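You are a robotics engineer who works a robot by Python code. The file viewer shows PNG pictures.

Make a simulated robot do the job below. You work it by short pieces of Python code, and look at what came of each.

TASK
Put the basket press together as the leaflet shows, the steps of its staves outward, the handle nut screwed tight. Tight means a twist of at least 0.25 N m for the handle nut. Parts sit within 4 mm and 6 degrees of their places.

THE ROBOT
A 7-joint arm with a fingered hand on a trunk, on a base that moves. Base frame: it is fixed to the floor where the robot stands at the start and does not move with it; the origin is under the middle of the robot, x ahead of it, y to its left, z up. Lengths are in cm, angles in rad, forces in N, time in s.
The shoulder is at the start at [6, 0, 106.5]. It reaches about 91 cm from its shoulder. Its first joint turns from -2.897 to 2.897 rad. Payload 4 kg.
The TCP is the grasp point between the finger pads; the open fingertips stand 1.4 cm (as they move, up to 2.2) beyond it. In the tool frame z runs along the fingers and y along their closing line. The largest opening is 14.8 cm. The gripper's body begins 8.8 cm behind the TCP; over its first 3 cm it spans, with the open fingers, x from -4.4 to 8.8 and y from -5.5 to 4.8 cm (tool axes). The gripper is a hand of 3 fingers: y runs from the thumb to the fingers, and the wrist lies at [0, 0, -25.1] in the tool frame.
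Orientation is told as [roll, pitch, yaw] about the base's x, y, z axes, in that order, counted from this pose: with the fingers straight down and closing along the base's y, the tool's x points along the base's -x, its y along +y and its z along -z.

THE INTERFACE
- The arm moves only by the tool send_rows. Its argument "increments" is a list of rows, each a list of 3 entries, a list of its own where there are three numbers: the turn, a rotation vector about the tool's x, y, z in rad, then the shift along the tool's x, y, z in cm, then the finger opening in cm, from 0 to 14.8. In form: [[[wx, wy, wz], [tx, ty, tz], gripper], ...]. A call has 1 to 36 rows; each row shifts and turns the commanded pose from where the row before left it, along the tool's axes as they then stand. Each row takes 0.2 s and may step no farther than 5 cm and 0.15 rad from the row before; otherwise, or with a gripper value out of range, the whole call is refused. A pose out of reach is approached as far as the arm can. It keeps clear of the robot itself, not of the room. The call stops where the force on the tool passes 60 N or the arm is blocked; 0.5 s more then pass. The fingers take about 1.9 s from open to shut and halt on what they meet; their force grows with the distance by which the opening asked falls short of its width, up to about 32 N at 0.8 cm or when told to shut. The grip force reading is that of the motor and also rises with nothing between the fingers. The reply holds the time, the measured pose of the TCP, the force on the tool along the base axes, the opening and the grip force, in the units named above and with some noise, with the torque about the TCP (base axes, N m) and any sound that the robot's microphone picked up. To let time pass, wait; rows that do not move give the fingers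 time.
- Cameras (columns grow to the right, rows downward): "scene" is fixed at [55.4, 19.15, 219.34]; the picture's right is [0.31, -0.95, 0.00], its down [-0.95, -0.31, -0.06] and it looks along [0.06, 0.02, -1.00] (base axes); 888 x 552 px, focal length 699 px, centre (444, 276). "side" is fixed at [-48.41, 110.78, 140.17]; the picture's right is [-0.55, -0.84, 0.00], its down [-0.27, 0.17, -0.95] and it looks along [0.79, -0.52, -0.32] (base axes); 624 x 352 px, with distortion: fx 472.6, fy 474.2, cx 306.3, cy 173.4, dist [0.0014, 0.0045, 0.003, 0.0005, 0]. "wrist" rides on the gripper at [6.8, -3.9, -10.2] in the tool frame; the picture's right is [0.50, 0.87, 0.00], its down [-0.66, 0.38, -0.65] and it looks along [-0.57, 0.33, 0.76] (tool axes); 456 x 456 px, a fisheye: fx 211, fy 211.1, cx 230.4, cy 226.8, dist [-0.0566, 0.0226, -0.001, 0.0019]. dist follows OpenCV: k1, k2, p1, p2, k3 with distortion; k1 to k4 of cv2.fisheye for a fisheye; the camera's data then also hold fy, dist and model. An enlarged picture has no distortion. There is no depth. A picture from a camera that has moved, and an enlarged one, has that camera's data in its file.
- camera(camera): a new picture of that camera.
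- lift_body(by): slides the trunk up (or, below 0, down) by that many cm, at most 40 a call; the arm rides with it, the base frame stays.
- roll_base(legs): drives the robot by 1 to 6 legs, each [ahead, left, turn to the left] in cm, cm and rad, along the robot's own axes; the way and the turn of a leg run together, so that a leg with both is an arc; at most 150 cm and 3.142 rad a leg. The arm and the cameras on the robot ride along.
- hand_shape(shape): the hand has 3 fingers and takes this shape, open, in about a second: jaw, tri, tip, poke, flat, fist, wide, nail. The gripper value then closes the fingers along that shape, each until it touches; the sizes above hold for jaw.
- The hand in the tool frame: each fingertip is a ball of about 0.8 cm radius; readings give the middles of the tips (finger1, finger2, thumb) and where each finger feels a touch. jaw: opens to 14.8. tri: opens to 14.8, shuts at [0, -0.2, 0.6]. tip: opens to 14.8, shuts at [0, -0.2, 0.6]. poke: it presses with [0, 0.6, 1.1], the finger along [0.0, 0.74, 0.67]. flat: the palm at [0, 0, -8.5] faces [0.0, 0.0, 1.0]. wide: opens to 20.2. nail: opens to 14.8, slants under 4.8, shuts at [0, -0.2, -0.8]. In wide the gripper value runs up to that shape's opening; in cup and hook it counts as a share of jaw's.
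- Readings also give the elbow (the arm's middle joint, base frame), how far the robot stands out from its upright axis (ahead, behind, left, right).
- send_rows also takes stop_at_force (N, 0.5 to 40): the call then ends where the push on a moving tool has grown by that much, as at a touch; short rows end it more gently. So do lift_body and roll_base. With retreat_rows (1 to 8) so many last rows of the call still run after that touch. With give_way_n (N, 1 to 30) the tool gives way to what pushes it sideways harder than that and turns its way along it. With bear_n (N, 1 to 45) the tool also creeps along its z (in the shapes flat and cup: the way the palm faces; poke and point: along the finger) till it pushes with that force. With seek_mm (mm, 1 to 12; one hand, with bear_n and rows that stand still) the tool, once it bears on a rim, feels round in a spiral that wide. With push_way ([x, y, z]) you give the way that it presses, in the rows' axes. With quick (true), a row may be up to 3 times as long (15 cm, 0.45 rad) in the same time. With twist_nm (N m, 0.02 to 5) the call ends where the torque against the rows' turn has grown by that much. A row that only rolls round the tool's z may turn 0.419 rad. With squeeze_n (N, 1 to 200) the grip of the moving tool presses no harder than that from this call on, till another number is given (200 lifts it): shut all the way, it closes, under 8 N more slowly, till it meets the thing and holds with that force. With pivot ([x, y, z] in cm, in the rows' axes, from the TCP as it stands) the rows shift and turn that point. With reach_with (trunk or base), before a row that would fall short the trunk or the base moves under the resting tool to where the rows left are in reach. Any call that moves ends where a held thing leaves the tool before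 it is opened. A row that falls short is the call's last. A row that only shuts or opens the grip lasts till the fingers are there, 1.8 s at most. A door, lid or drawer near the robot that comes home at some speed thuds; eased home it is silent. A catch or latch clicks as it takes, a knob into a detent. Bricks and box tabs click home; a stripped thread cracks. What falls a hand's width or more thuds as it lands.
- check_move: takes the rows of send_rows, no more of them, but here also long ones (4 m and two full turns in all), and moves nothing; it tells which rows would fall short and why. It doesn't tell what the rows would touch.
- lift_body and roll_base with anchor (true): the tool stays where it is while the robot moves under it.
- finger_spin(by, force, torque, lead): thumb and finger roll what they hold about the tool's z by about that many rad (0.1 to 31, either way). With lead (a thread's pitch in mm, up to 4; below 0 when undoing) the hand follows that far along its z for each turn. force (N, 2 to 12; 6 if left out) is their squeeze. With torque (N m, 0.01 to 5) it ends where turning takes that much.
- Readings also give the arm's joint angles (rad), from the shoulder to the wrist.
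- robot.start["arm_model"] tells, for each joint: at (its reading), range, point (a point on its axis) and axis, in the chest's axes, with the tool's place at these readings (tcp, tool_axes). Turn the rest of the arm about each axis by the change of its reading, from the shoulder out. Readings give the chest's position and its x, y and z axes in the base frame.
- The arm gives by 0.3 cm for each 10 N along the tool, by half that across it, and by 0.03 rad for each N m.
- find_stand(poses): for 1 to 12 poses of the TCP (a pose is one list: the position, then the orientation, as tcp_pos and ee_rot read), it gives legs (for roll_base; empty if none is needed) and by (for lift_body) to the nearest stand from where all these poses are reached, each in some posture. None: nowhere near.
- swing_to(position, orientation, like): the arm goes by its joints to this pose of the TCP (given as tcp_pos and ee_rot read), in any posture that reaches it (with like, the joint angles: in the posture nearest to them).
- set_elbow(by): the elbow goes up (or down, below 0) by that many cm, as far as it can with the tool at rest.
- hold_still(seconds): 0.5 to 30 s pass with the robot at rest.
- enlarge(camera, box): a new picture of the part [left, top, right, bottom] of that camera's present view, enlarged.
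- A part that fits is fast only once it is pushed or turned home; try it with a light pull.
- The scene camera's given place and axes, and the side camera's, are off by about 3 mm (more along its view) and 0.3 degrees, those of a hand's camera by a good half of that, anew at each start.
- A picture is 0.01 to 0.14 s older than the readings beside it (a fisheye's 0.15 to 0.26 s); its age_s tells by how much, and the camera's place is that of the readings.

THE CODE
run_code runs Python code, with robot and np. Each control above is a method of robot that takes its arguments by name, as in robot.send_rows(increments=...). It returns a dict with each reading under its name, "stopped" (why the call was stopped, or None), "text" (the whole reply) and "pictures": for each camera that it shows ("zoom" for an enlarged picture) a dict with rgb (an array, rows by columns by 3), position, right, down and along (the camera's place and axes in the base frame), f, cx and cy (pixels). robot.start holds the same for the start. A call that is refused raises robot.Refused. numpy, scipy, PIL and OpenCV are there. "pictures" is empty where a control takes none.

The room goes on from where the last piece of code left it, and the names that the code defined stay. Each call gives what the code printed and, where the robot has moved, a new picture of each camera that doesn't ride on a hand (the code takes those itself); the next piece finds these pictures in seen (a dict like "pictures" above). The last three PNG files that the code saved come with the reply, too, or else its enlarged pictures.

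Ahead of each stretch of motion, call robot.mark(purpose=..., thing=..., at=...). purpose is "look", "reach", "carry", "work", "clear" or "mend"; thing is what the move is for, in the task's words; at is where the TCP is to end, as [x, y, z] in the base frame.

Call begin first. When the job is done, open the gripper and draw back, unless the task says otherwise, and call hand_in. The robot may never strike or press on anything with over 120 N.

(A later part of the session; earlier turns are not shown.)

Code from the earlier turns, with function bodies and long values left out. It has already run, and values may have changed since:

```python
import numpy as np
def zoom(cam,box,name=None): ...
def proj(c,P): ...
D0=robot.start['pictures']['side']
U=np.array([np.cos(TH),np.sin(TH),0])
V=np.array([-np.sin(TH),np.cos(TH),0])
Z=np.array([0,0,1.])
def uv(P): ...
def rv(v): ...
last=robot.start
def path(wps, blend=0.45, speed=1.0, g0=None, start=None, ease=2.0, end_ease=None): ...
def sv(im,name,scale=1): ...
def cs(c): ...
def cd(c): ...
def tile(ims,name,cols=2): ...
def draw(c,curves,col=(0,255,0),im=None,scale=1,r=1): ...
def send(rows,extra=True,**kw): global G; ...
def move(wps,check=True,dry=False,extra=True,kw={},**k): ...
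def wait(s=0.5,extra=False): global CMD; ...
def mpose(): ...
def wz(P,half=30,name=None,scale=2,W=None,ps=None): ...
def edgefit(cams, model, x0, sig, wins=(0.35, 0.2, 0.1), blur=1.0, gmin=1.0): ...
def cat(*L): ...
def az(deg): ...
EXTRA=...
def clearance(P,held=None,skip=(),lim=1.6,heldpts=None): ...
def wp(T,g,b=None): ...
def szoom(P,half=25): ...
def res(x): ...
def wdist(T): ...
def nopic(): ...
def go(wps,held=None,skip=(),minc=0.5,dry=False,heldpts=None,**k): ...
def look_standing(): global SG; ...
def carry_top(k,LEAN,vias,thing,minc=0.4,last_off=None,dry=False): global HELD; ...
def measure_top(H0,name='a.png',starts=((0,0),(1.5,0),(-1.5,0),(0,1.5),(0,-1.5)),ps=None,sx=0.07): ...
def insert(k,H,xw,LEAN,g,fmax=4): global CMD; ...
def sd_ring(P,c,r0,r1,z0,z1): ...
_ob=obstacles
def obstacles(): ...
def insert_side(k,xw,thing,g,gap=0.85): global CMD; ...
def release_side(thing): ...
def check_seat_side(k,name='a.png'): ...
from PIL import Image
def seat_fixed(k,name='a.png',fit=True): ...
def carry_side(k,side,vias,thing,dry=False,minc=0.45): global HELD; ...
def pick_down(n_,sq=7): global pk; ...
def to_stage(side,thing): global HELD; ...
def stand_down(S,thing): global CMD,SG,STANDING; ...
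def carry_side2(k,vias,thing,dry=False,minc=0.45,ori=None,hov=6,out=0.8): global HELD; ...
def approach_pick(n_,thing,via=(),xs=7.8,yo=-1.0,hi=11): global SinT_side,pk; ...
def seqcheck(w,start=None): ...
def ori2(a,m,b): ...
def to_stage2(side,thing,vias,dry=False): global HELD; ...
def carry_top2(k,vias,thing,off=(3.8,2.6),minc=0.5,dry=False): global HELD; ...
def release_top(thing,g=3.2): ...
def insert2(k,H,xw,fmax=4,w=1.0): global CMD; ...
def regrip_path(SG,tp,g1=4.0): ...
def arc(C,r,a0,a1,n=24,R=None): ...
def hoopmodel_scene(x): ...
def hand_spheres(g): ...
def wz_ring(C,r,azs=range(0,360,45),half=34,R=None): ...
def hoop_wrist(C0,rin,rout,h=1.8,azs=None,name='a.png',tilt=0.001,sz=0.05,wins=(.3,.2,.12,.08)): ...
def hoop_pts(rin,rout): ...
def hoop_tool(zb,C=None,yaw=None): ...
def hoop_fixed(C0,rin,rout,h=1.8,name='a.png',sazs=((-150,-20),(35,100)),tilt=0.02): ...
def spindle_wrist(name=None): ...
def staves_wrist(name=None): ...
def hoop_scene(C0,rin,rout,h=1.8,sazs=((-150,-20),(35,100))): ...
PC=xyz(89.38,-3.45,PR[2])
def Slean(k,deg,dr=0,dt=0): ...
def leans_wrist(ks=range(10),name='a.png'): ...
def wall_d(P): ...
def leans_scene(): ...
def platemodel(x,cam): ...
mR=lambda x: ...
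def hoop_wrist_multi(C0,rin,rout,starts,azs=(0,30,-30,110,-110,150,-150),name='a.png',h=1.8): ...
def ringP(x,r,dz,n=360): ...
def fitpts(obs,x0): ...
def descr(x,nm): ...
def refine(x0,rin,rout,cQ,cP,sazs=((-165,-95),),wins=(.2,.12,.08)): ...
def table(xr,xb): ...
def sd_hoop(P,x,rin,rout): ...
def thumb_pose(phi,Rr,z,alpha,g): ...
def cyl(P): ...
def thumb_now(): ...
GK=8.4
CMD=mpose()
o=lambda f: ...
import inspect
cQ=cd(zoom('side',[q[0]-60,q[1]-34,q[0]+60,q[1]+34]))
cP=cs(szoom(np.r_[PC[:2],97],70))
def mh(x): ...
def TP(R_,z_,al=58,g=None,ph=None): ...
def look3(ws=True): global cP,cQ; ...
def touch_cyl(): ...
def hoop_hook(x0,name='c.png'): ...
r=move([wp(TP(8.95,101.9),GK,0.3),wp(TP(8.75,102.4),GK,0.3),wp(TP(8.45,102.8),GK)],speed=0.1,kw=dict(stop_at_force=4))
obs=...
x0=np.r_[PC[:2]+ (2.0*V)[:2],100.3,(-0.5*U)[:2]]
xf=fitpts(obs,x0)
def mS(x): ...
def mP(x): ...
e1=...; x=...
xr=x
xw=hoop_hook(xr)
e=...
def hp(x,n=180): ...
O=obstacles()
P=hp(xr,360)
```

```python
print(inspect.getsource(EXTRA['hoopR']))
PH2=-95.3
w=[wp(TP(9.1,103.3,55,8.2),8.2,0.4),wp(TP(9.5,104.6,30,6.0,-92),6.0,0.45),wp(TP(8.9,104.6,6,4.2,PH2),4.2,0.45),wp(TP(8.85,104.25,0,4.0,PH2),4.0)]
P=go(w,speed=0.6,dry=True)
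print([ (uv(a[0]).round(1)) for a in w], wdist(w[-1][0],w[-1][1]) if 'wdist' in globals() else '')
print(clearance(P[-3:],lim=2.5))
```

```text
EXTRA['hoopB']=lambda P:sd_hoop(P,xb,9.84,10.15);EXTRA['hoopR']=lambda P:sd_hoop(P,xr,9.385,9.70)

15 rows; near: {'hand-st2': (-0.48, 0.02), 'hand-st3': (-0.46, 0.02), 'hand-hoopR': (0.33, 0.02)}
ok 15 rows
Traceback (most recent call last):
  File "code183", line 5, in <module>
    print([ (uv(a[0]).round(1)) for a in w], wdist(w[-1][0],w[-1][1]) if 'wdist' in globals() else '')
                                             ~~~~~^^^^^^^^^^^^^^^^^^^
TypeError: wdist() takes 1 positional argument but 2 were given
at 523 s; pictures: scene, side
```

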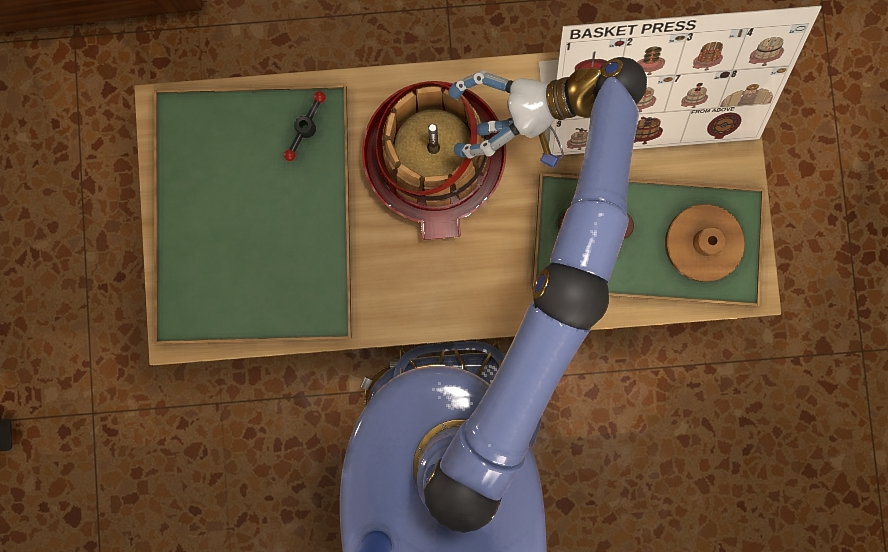

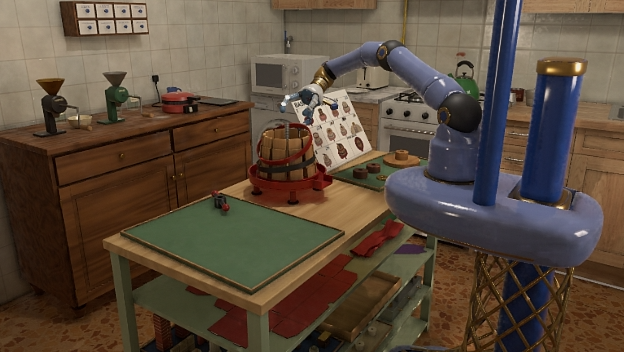

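```python
print(clearance(P[-3:],lim=2.5),clearance(P[3:],lim=1.2))
robot.mark(purpose='mend',thing='red hoop',at=[float(a) for a in w[-1][0]])
r=go(w,speed=0.6,kw=dict(squeeze_n=16))
wait(0.5)
T=mpose();print([cyl(T[0]+T[1]@np.array(t)) for t in last['fingertips']],last.get('touch'))
look3()
x=xr
for it in range(2):
    x,e,n=edgefit([cQ],mS,x,[.05,.05,.3,.03,.03],wins=(.3,.2,.12,.08))
descr(x,'red')
```

```text
{('hand', 'st1'): (2.18, 1.0), ('hand', 'st2'): (1.35, 1.0), ('hand', 'st3'): (1.04, 1.0), ('hand', 'st4'): (1.68, 1.0), ('hand', 'hoopR'): (0.5, 0.5)} {('hand', 'st2'): (0.72, 0.02), ('hand', 'st3'): (0.71, 0.02), ('hand', 'hoopR'): (0.5, 0.92)}
15 rows; near: {'hand-st2': (-0.48, 0.02), 'hand-st3': (-0.46, 0.02), 'hand-hoopR': (0.33, 0.02)}
t 526.0 | uv [ 88.8   -9.37 104.74] rot [0.003, 0.0, 0.302] F [1.0, -1.3, -0.6] T [-0.02, -0.01, 0.03] w 3.94 gf 0.0 
  tips [[2.39, 1.41, 0.64], [-2.4, 1.34, 0.68], [-0.05, -2.8, 0.69]] q [0.072, 0.71, -0.058, 1.241, 0.044, 1.192, -1.609] chest [ 26.91  -3.83 115.34] head 0.22
   at [ 88.79  -9.35 104.82] meas-cmd [-0.04  0.13 -0.03] [ 4. -1.  3.] mrad
t 526.5 | uv [ 88.81  -9.34 104.75] rot [0.003, 0.0, 0.303] F [0.7, 0.1, 0.3] T [0.03, 0.0, -0.02] w 3.94 gf 0.0 
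  >> mean force : [0.13, -0.24, -0.33]
[array([   5.18, -124.96,  104.22]), array([  5.12, -67.9 , 104.16]), array([  8.69, -95.17, 104.13])] None
red bottom centre offset [0.1  0.98] z 98.76 tilt 28.9 low side az 84.0
at 527 s; pictures: scene, side, a.png, b.png, c.png
```

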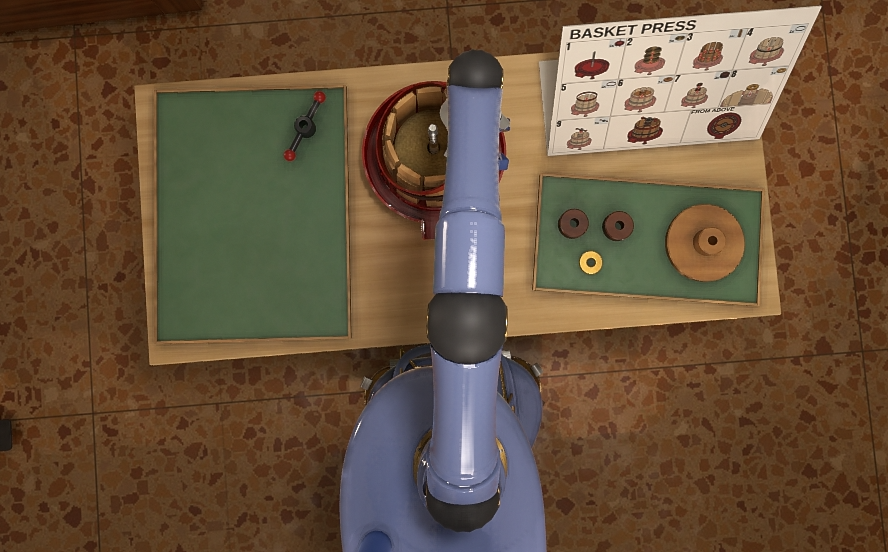

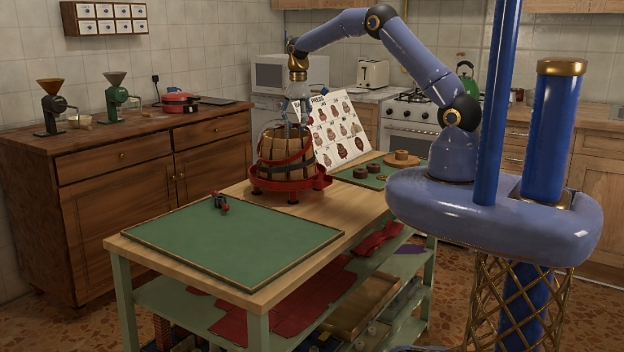

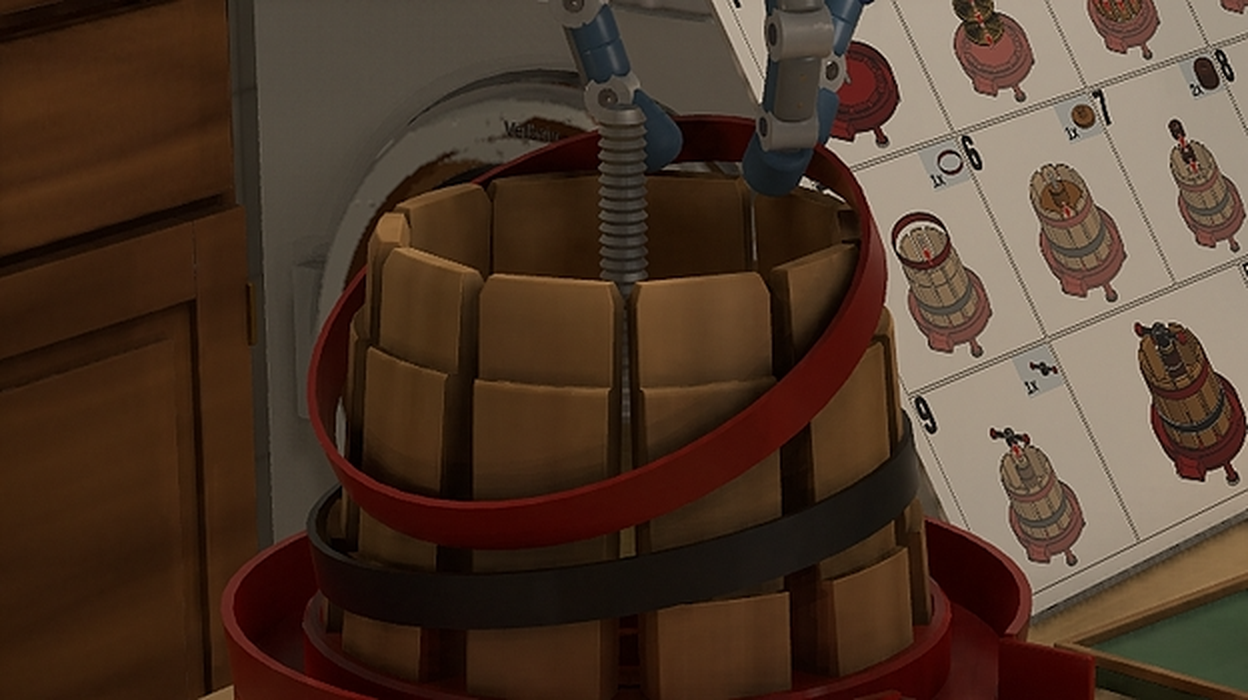

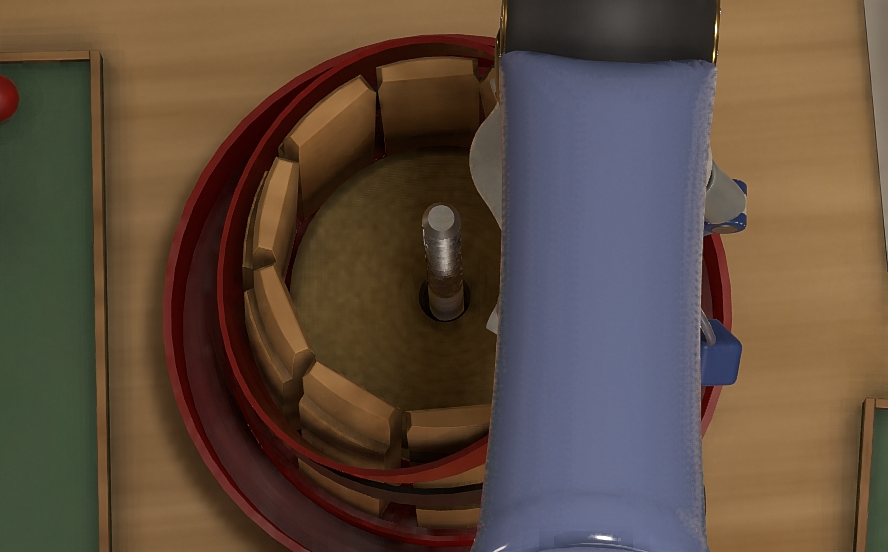

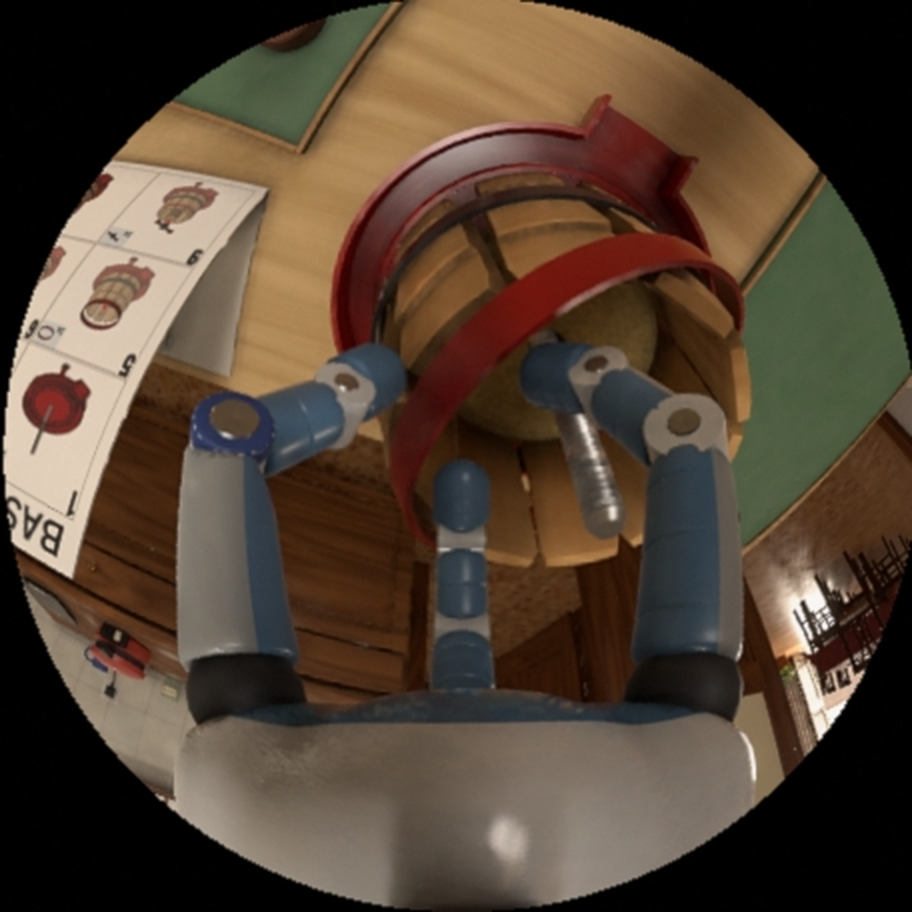

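```python
p,R=mpose();n_=az(PH2)
tgt=np.r_[PC[:2],104.85]+6.6*n_
d=R.T@(tgt-p)
rows=[[[0,0,0],(d*.6).tolist(),3.2],[[0,0,0],(d*.4).tolist(),2.2],[[0,0,0],[0,0,0],1.6],[[0,0,0],[0,0,0],0.0]]
r=send(rows,squeeze_n=16)
wait(0.5)
print(touch_cyl(),last['gripper_width'],last['grip_force'])
look3()
```

```text
t 528.5 | uv [ 88.79  -9.96 104.91] rot [0.003, -0.001, 0.303] F [0.0, -0.4, 2.4] T [-0.04, 0.02, -0.01] w 1.4 gf 4.7 
  tips [[0.67, 0.48, 0.29], [-0.75, 0.45, 0.25], [0.05, -1.05, 0.46]] q [0.082, 0.712, -0.058, 1.236, 0.044, 1.196, -1.62] chest [ 26.9   -3.82 115.34] head 0.22
  >> mean force : [0.12, 0.15, 2.65]
  >> touch : [None, [-0.4, 0.11, 0.36], [0.09, -0.66, 0.7]]
   at [ 88.82  -9.98 104.91] meas-cmd [0.05 0.14 0.06] [ 1. -1.  3.] mrad
t 529.0 | uv [ 88.77  -9.99 104.91] rot [0.003, -0.001, 0.303] F [-0.7, -1.6, 2.7] T [-0.01, 0.02, 0.05] w 1.18 gf 4.7 
  >> mean force : [0.29, 0.09, 3.04]
  >> touch : [None, [-0.37, 0.17, 0.34], [0.15, -0.5, 0.7]]
[None, array([  6.42, -91.64, 104.58]), array([  7.08, -96.17, 104.21])] 1.18 4.7
at 529 s; pictures: scene, side, a.png, b.png, c.png
```

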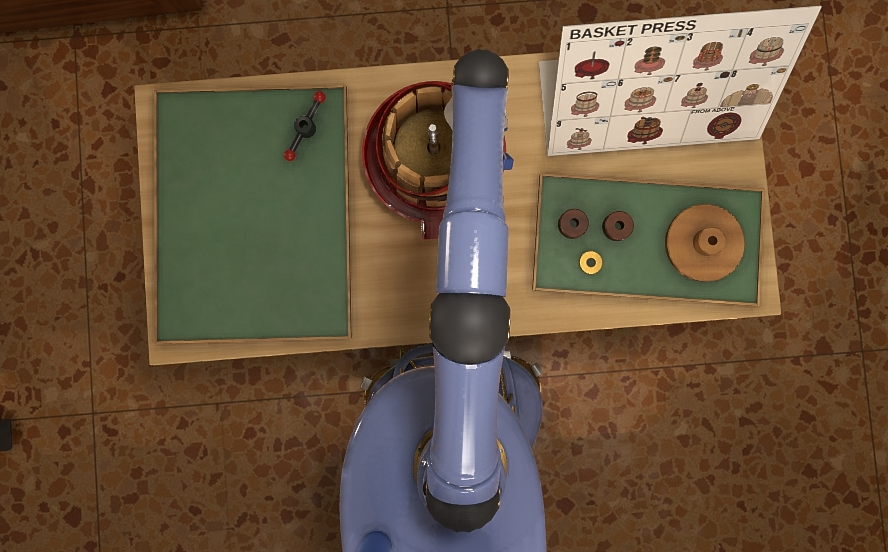

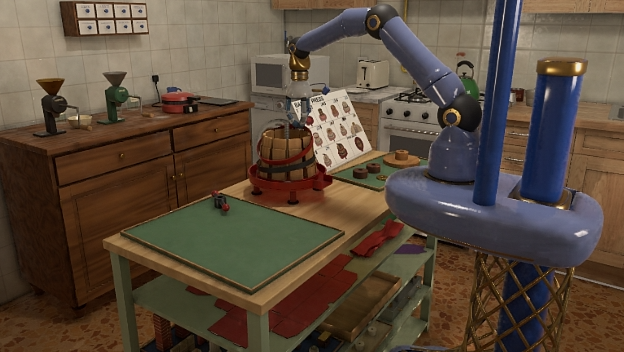

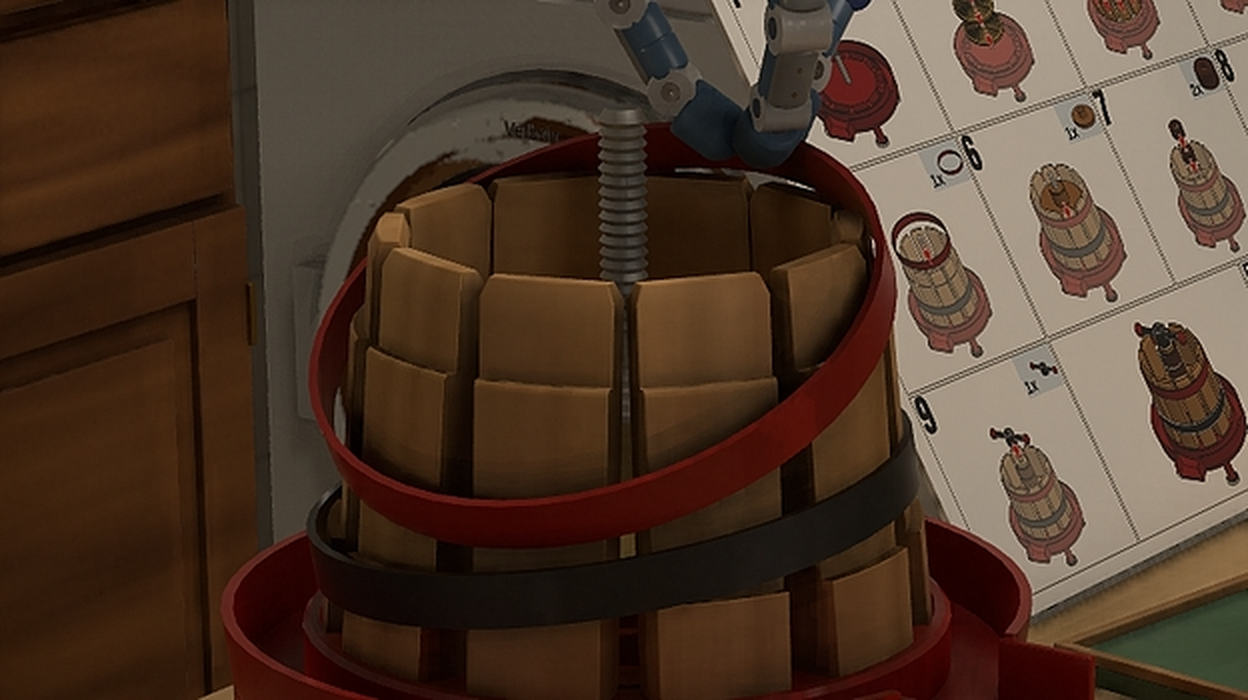

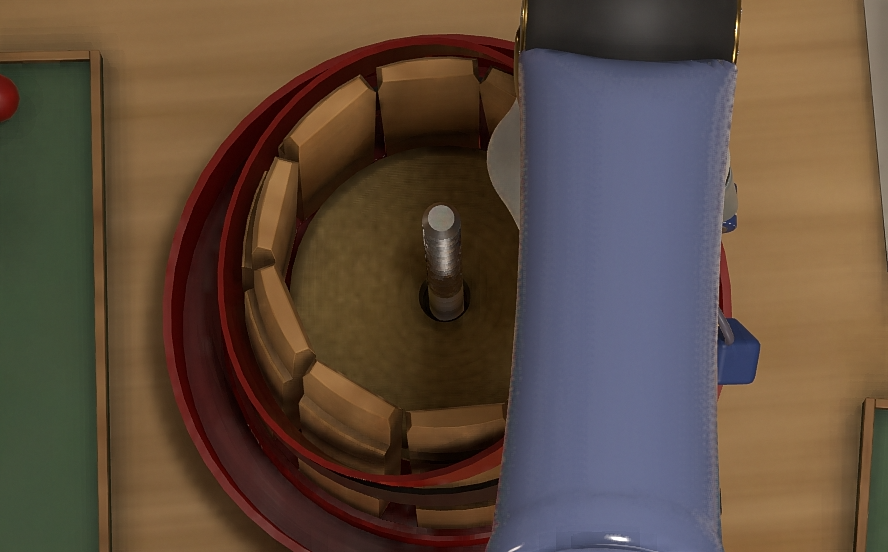

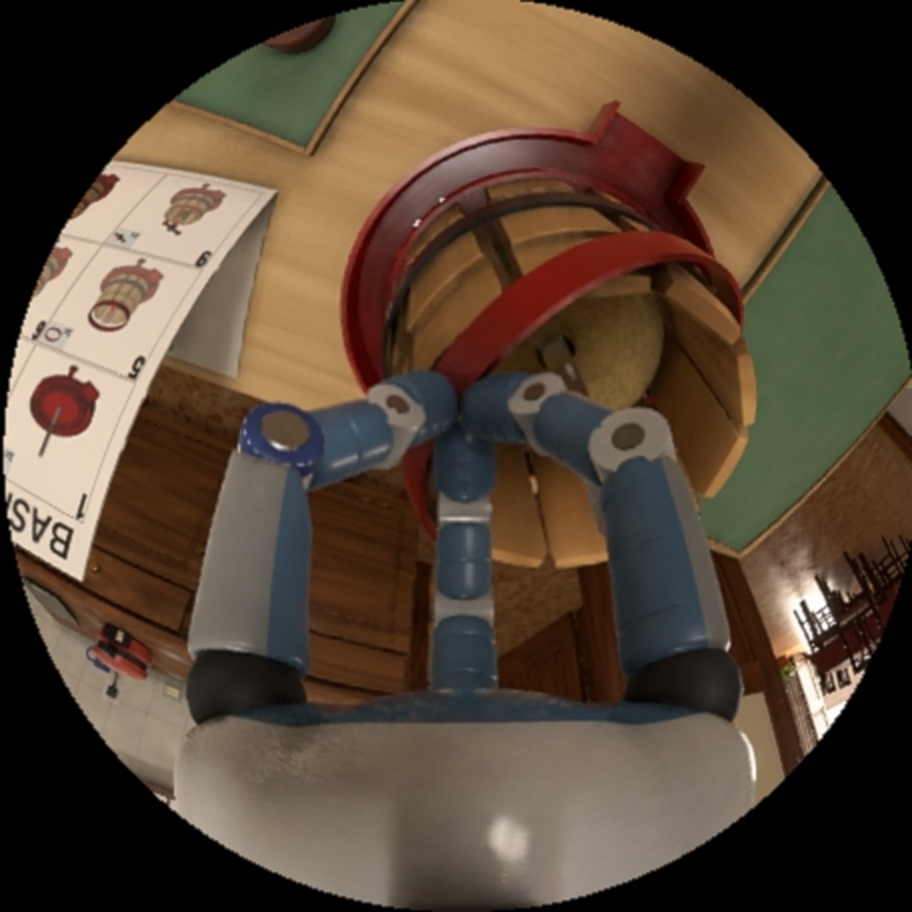

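```python
def fit_hang(x0):
    x=x0
    for it in range(3):
        x,e,n=edgefit([cQ],mS,x,[.05,.05,.3,.03,.03],wins=(.35,.2,.12,.08))
        def mP2(x):
            R=rv(np.r_[x[3:5],0]);return cat(arc(x[:3],9.7,30,170,40,R),arc(x[:3],9.385,130,190,20,R))
        x,e1,n=edgefit([cP],mP2,x,[.3,.3,.001,1e-4,1e-4],wins=(.15,.08))
    print(e,e1);descr(x,'red')
    for r_,dz in ((9.7,-1.8),(9.385,-1.8),(9.385,0),(9.7,0)):
        c=np.array([cyl(p) for p in ringP(x,r_,dz)]);i=np.argmin(abs(c[:,1]+95));j=np.argmin(c[:,2]);print(r_,dz,c[i],c[j])
    return x
xh=fit_hang(xr)
T=mpose();print([cyl(T[0]+T[1]@np.array(t)) for t in last['fingertips']])
q=proj(cd(D0),T[0])[0];c2=cd(zoom('side',[q[0]-26,q[1]-14,q[0]+26,q[1]+15]))
z1=wz(T[0],45)
tile([draw(c2,[mS(xh)[0]]),z1['rgb']],'a.png',2)
Image.fromarray(draw(cQ,[mS(xh)[0]])).resize((1248,700)).save('b.png')
```

```text
0.005 0.009
red bottom centre offset [0.04 0.85] z 98.64 tilt 27.2 low side az 90.1
9.7 -1.8 [  7.78 -95.05 103.07] [ 9.47 90.02 94.2 ]
9.385 -1.8 [  7.5  -95.05 102.93] [ 9.2  86.94 94.35]
9.385 0 [  6.68 -95.69 104.53] [10.02 87.2  95.95]
9.7 0 [  6.96 -95.65 104.67] [10.3  87.19 95.81]
[array([   6.14, -101.21,  104.63]), array([  6.18, -87.97, 104.67]), array([  7.63, -95.34, 104.45])]
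at 529 s; pictures: a.png, b.png
```

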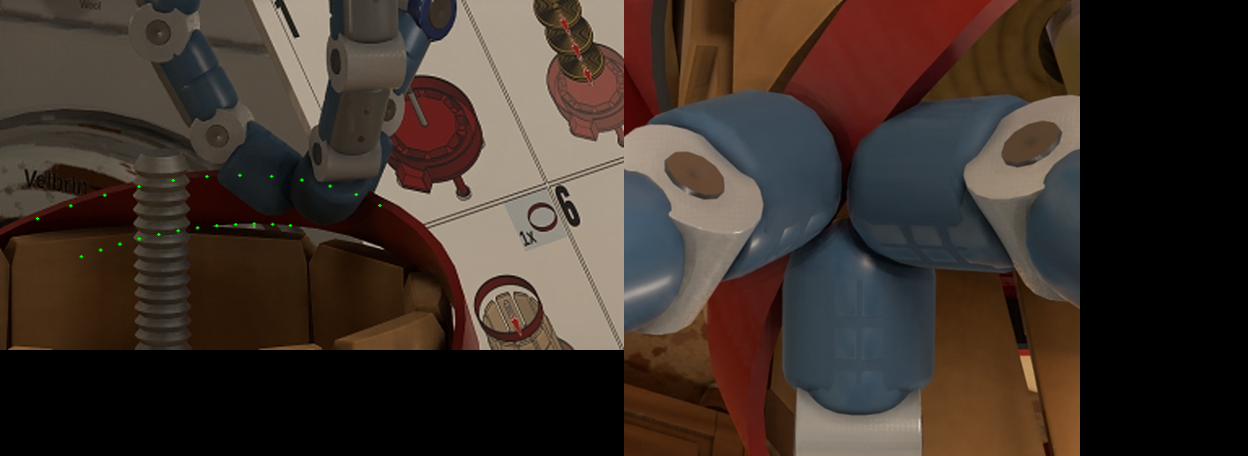

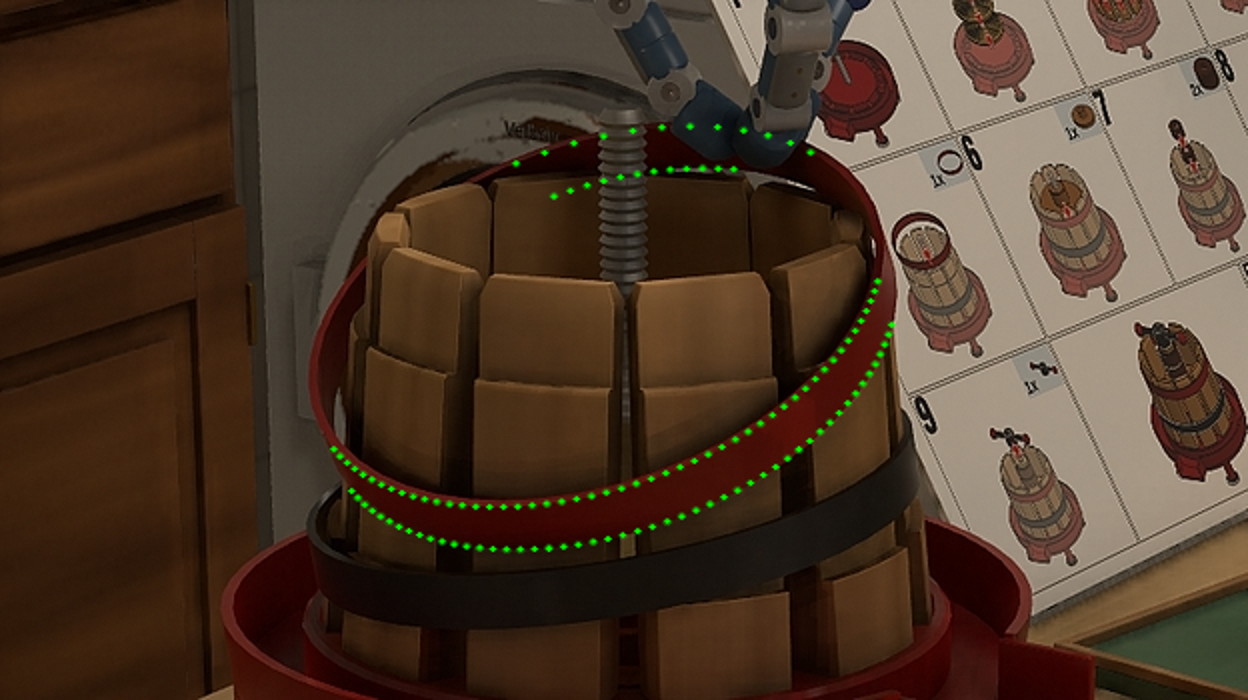

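```python
xr=xh
def band_pose(Rr,z,alpha,ytool,phi=None):
    phi=PH2 if phi is None else phi
    R=thumb_pose(phi,0,0,alpha,0)[1]
    return (np.r_[PC[:2],z]+Rr*az(phi)-R@[0,ytool,0.6],R)
PH2=-92.0
A=band_pose(7.05,104.1,-2,-0.5,-94.5);B=band_pose(7.3,103.7,-25,-0.5)
w=[wp(A,3.4,0.2),wp(B,3.4)]
rows,P=path(w,start=CMD,speed=0.6,g0=3.4)
print(len(rows),clearance(P[1:],lim=1.5),clearance(P[-2:],lim=2.5))
print(robot.check_move(increments=rows)['text'])
robot.mark(purpose='mend',thing='red hoop',at=[float(a) for a in B[0]])
r=send([[[0,0,0],[0,0,0],3.4]]+rows)
wait(0.5)
look3();xh=fit_hang(xr)
T=mpose();print([cyl(T[0]+T[1]@np.array(t)) for t in last['fingertips']])
```

```text
8 {('hand', 'st2'): (0.05, 1.0), ('hand', 'st3'): (0.02, 1.0), ('hand', 'st4'): (0.79, 1.0), ('hand', 'hoopR'): (0.19, 0.04), ('hand', 'st1'): (1.13, 1.0)} {('hand', 'st1'): (1.13, 1.0), ('hand', 'st2'): (0.05, 1.0), ('hand', 'st3'): (0.02, 1.0), ('hand', 'st4'): (0.79, 1.0), ('hand', 'hoopR'): (0.4, 0.25)}
every row is in reach
fingertips at the last pose, as now bent (base frame): [[85.4, 24.8, 103.7], [86.7, 25.4, 103.6], [86.6, 23.7, 104.2]]
t 531.8 | uv [ 89.1   -9.93 104.22] rot [-0.433, -0.003, 0.356] F [0.0, -0.5, 0.3] T [0.03, 0.04, 0.01] w 3.42 gf 0.0 
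  tips [[2.23, 1.31, 0.57], [-2.16, 1.19, 0.56], [0.03, -2.55, 0.61]] q [-0.204, 0.768, -0.225, 1.248, -0.297, 1.187, -1.375] chest [ 26.91  -3.8  115.34] head 0.22
   at [ 89.14  -9.97 104.26] meas-cmd [-0.01  0.07  0.23] [ 4. -4. -0.] mrad
t 532.3 | uv [ 89.11  -9.92 104.19] rot [-0.433, -0.003, 0.356] F [-0.9, 0.0, -0.2] T [0.0, 0.0, -0.01] w 3.42 gf 0.1 
  >> mean force : [0.35, -0.31, -0.42]
0.004 0.018
red bottom centre offset [0.02 0.9 ] z 98.68 tilt 27.1 low side az 91.3
9.7 -1.8 [  7.74 -95.39 103.08] [ 9.54 87.98 94.27]
9.385 -1.8 [  7.46 -95.41 102.94] [ 9.26 89.   94.41]
9.385 0 [  6.64 -94.81 104.55] [10.08 89.18 96.01]
9.7 0 [  6.92 -94.77 104.69] [10.36 88.24 95.87]
[array([   6.  , -113.89,  103.16]), array([  6.06, -71.2 , 103.24]), array([  9.09, -92.26, 104.75])]
at 532 s; pictures: scene, side, a.png, b.png, c.png
```

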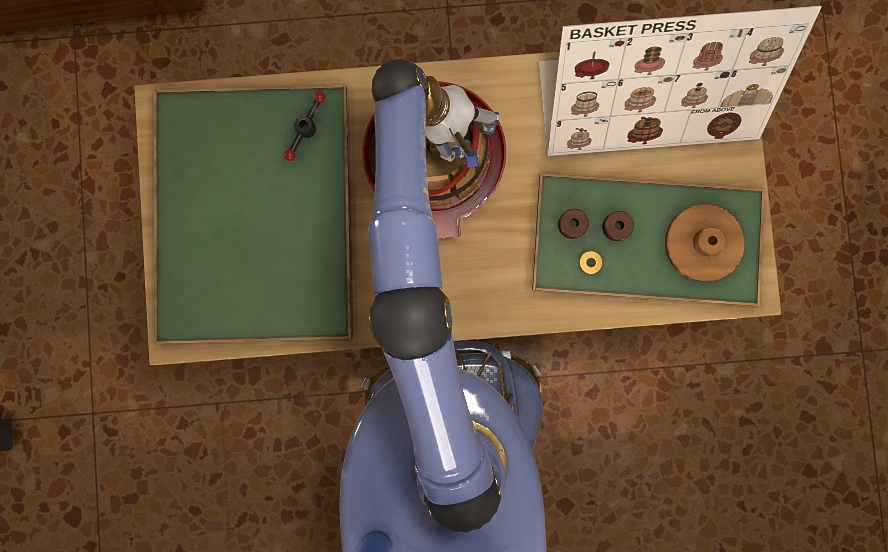

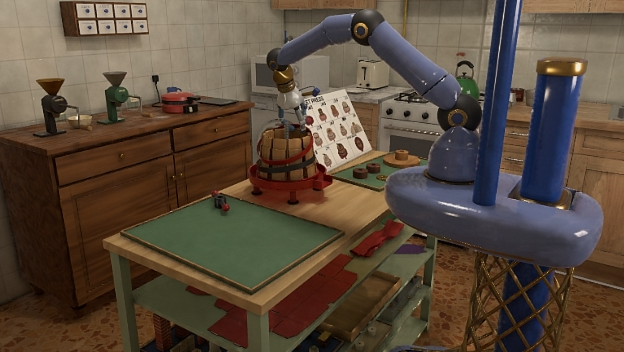

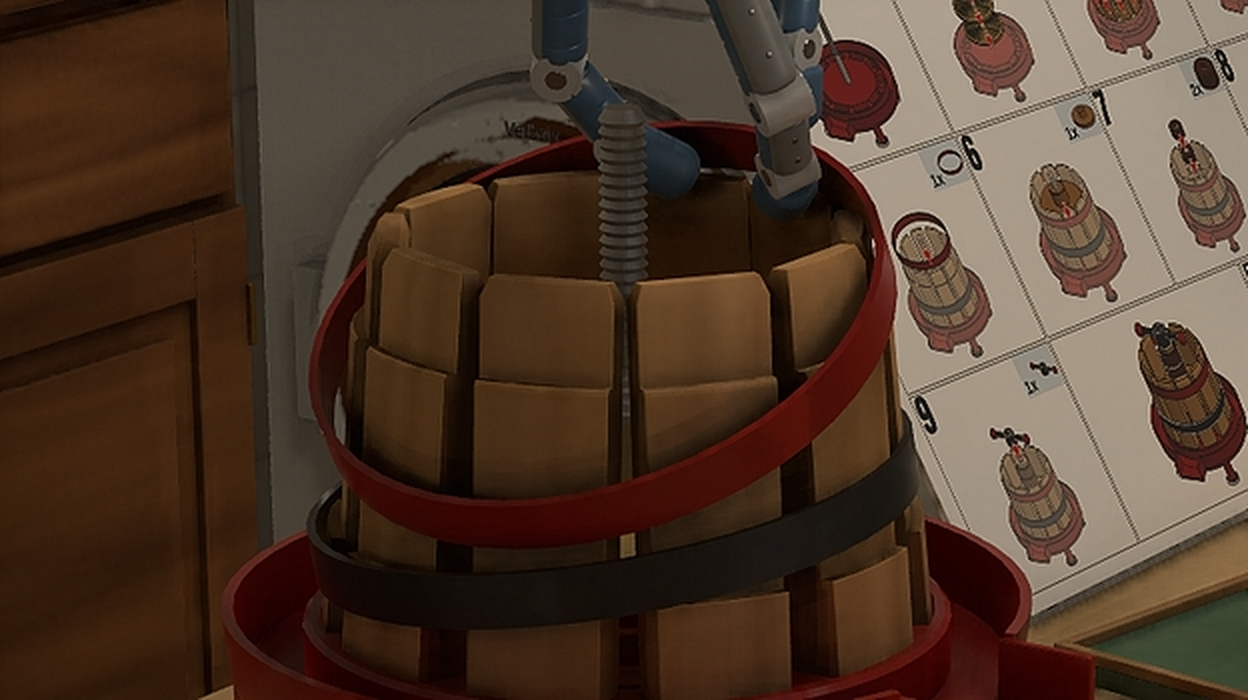

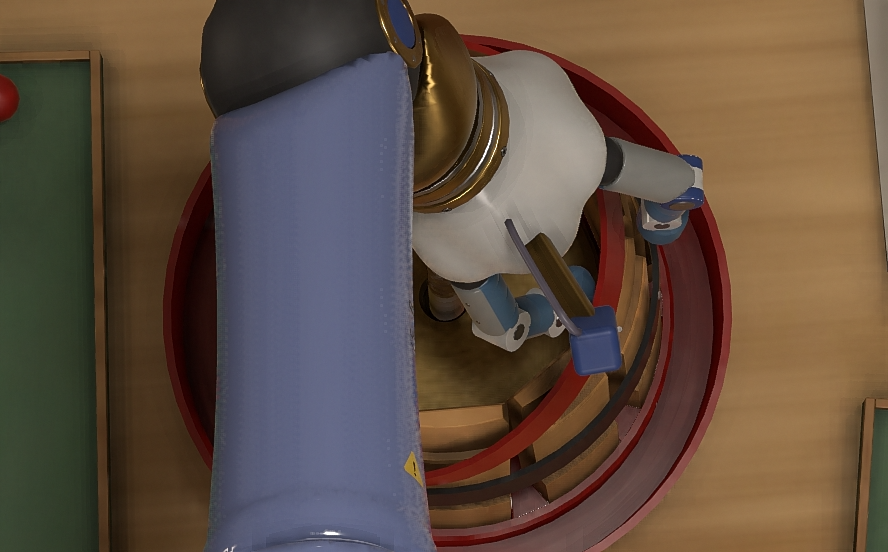

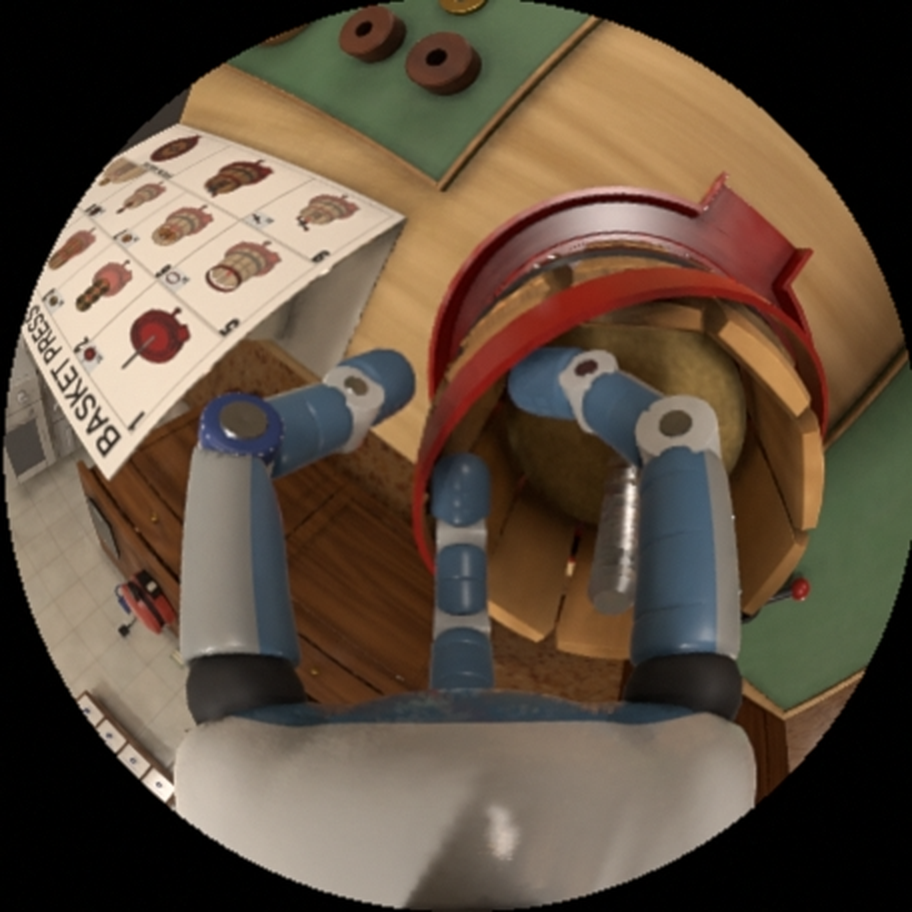

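```python
xr=xh
Bc=band_pose(7.28,103.66,-25,-0.29)
p,R=mpose();d=R.T@(Bc[0]-p);print(d)
rows=[[[0,0,0],(d*.7).tolist(),2.6],[[0,0,0],(d*.3).tolist(),1.6],[[0,0,0],[0,0,0],0.0]]
r=send(rows,squeeze_n=16)
wait(0.5)
print(touch_cyl(),last['gripper_width'],last['grip_force'],last['fingertips'])
look3();xh=fit_hang(xr)
T=mpose();print([cyl(T[0]+T[1]@np.array(t)) for t in last['fingertips']])
```

```text
[-0.01 -0.16  0.25]
t 533.9 | uv [ 89.1  -10.2  103.94] rot [-0.433, -0.003, 0.356] F [1.7, -0.8, 1.3] T [-0.07, 0.0, -0.01] w 1.49 gf 15.8 
  tips [[0.72, 0.29, 0.16], [-0.52, 0.22, 0.18], [-0.11, -1.08, 0.29]] q [-0.202, 0.768, -0.225, 1.257, -0.298, 1.178, -1.374] chest [ 26.92  -3.83 115.34] head 0.22
  >> touch : [None, None, [-0.03, -0.53, 0.31]]
   at [ 89.06 -10.17 103.96] meas-cmd [-0.09  0.08 -0.03] [ 1. -1.  0.] mrad
t 534.4 | uv [ 89.09 -10.18 103.96] rot [-0.433, -0.003, 0.356] F [0.2, -1.1, 0.6] T [-0.03, -0.02, 0.01] w 1.39 gf 16.3 
  >> mean force : [0.61, -0.85, 0.08]
  >> touch : [None, None, [-0.02, -0.38, 0.33]]
[None, None, array([  7.2 , -92.59, 103.83])] 1.39 16.3 [[0.62, 0.32, 0.28], [-0.55, 0.41, 0.18], [-0.11, -1.08, 0.29]]
0.006 0.012
red bottom centre offset [0.   0.79] z 98.67 tilt 27.5 low side az 89.5
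9.7 -1.8 [  7.82 -95.19 103.14] [ 9.4  87.19 94.19]
9.385 -1.8 [  7.54 -95.21 102.99] [ 9.12 86.17 94.34]
9.385 0 [  6.71 -94.39 104.59] [ 9.95 88.34 95.93]
9.7 0 [  6.99 -94.36 104.74] [10.23 86.43 95.79]
[array([  6.58, -98.23, 103.58]), array([  6.43, -87.94, 103.64]), array([  7.82, -91.89, 104.16])]
at 534 s; pictures: scene, side, a.png, b.png, c.png
```

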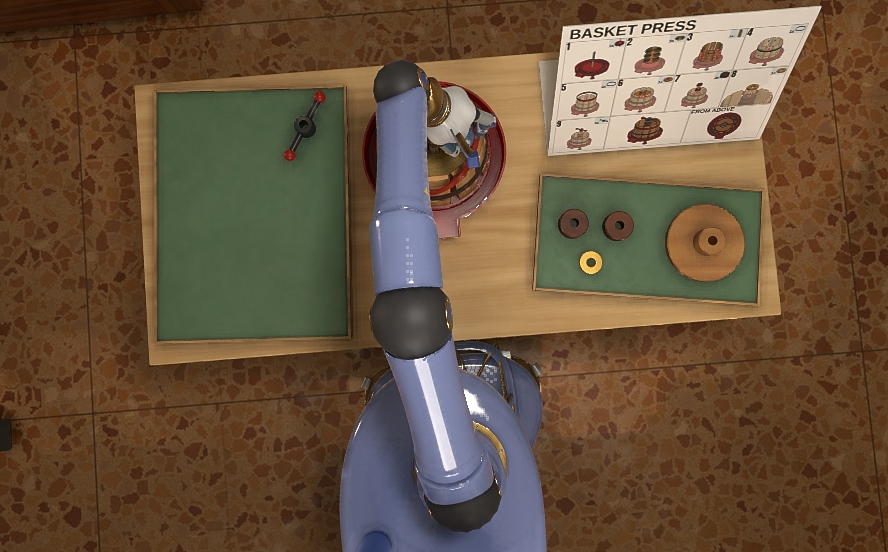

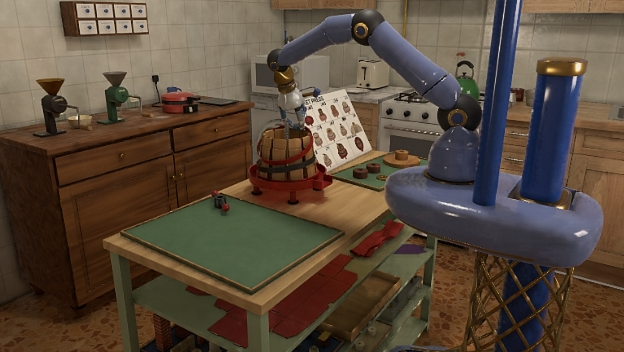

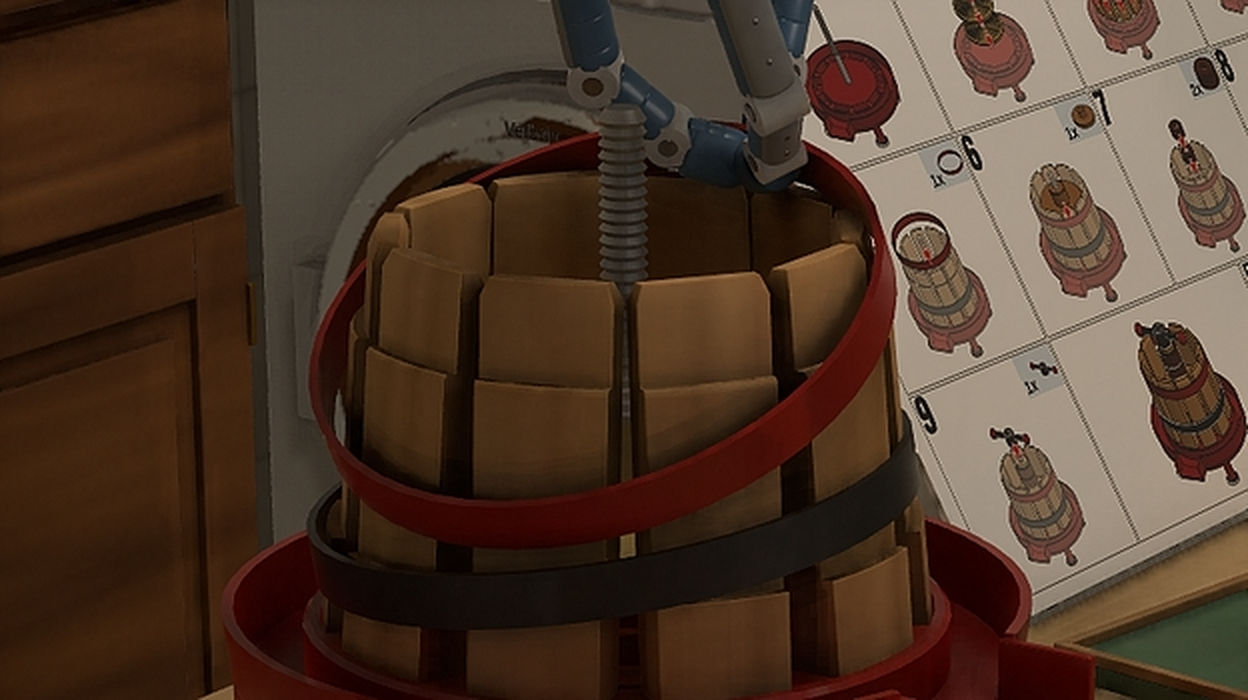

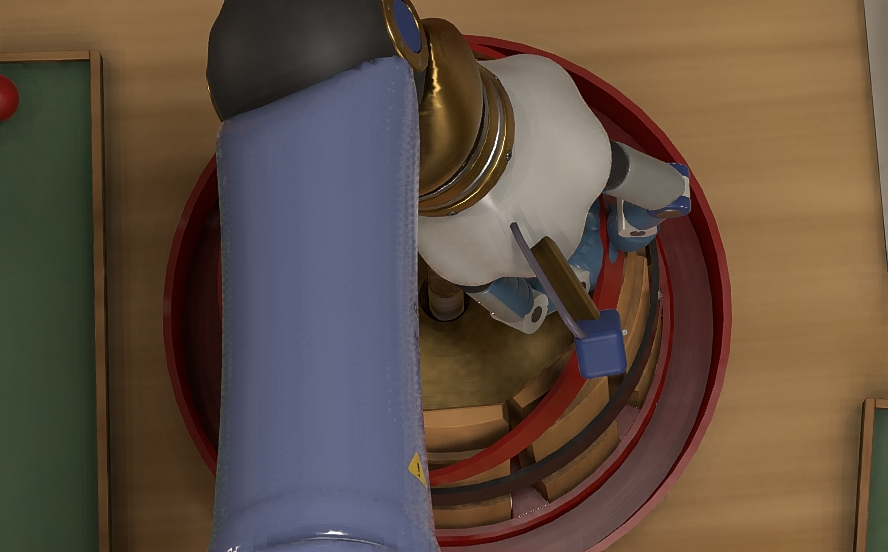

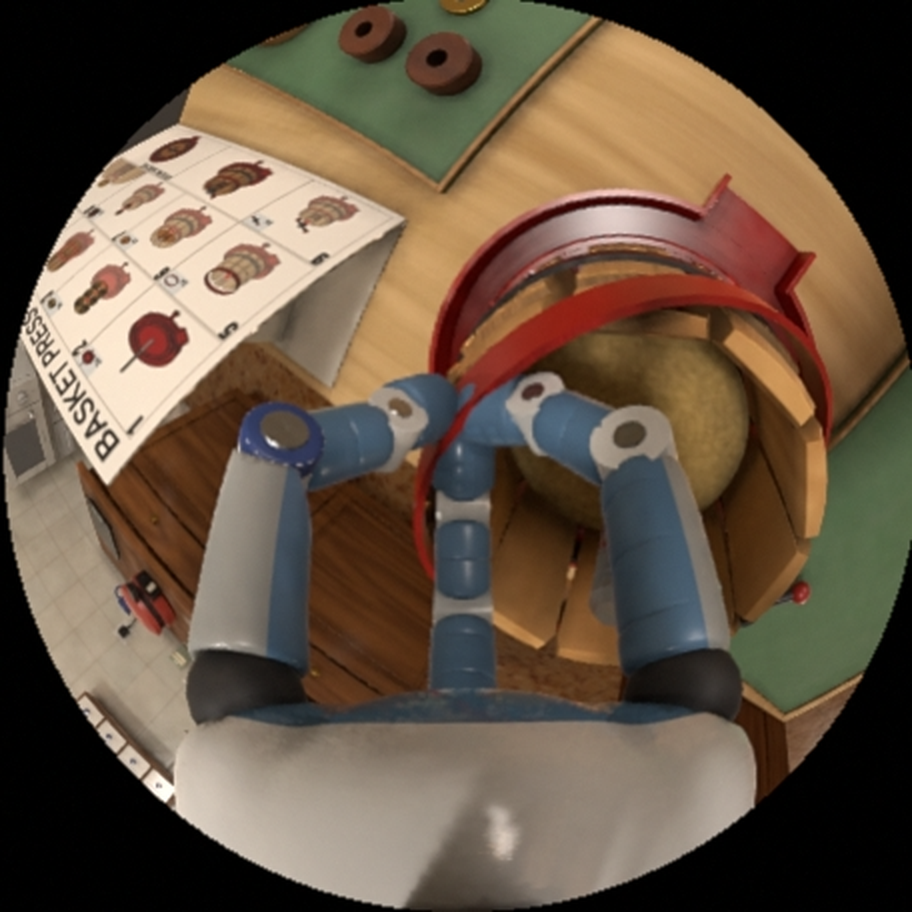

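```python
T=mpose()
q=proj(cd(D0),T[0])[0];c2=cd(zoom('side',[q[0]-26,q[1]-14,q[0]+26,q[1]+15]))
z1=wz(T[0],40);c3=cs(szoom(T[0],18))
sv(z1['rgb'],'a.png',2);sv(c2['rgb'],'b.png',2);sv(c3['rgb'],'c.png',1)
print(last['text'])
```

```text
time_s: 534.4
tcp_pos: [86.23, 24.61, 103.96]
ee_rot: [-0.433, -0.003, 0.356]
contact_force: [0.2, -1.1, 0.6]
mean force: [0.61, -0.85, 0.08]
ft_torque: [-0.03, -0.02, 0.01]
gripper_width: 1.39
grip_force: 16.3
shape: wide
fingertips: [[0.62, 0.32, 0.28], [-0.55, 0.41, 0.18], [-0.11, -1.08, 0.29]]
touch: [-, -, [-0.02, -0.38, 0.33]]
joint angles: [-0.202, 0.768, -0.225, 1.257, -0.298, 1.178, -1.374]
elbow: [54.0, 23.1, 137.23]
trunk travel left (down, up): [-58.9, 0.1]
robot x, y, heading: [26.52, 6.64, 0.397]
stands out: [67.4, 34.2, 33.6, 29.5]
chest position: [26.33, 6.74, 115.34]
chest axes: [[0.9228, 0.3854, -0.0001], [-0.3854, 0.9228, 0.0], [0.0001, 0.0, 1.0]]
at 534 s; pictures: a.png, b.png, c.png
```

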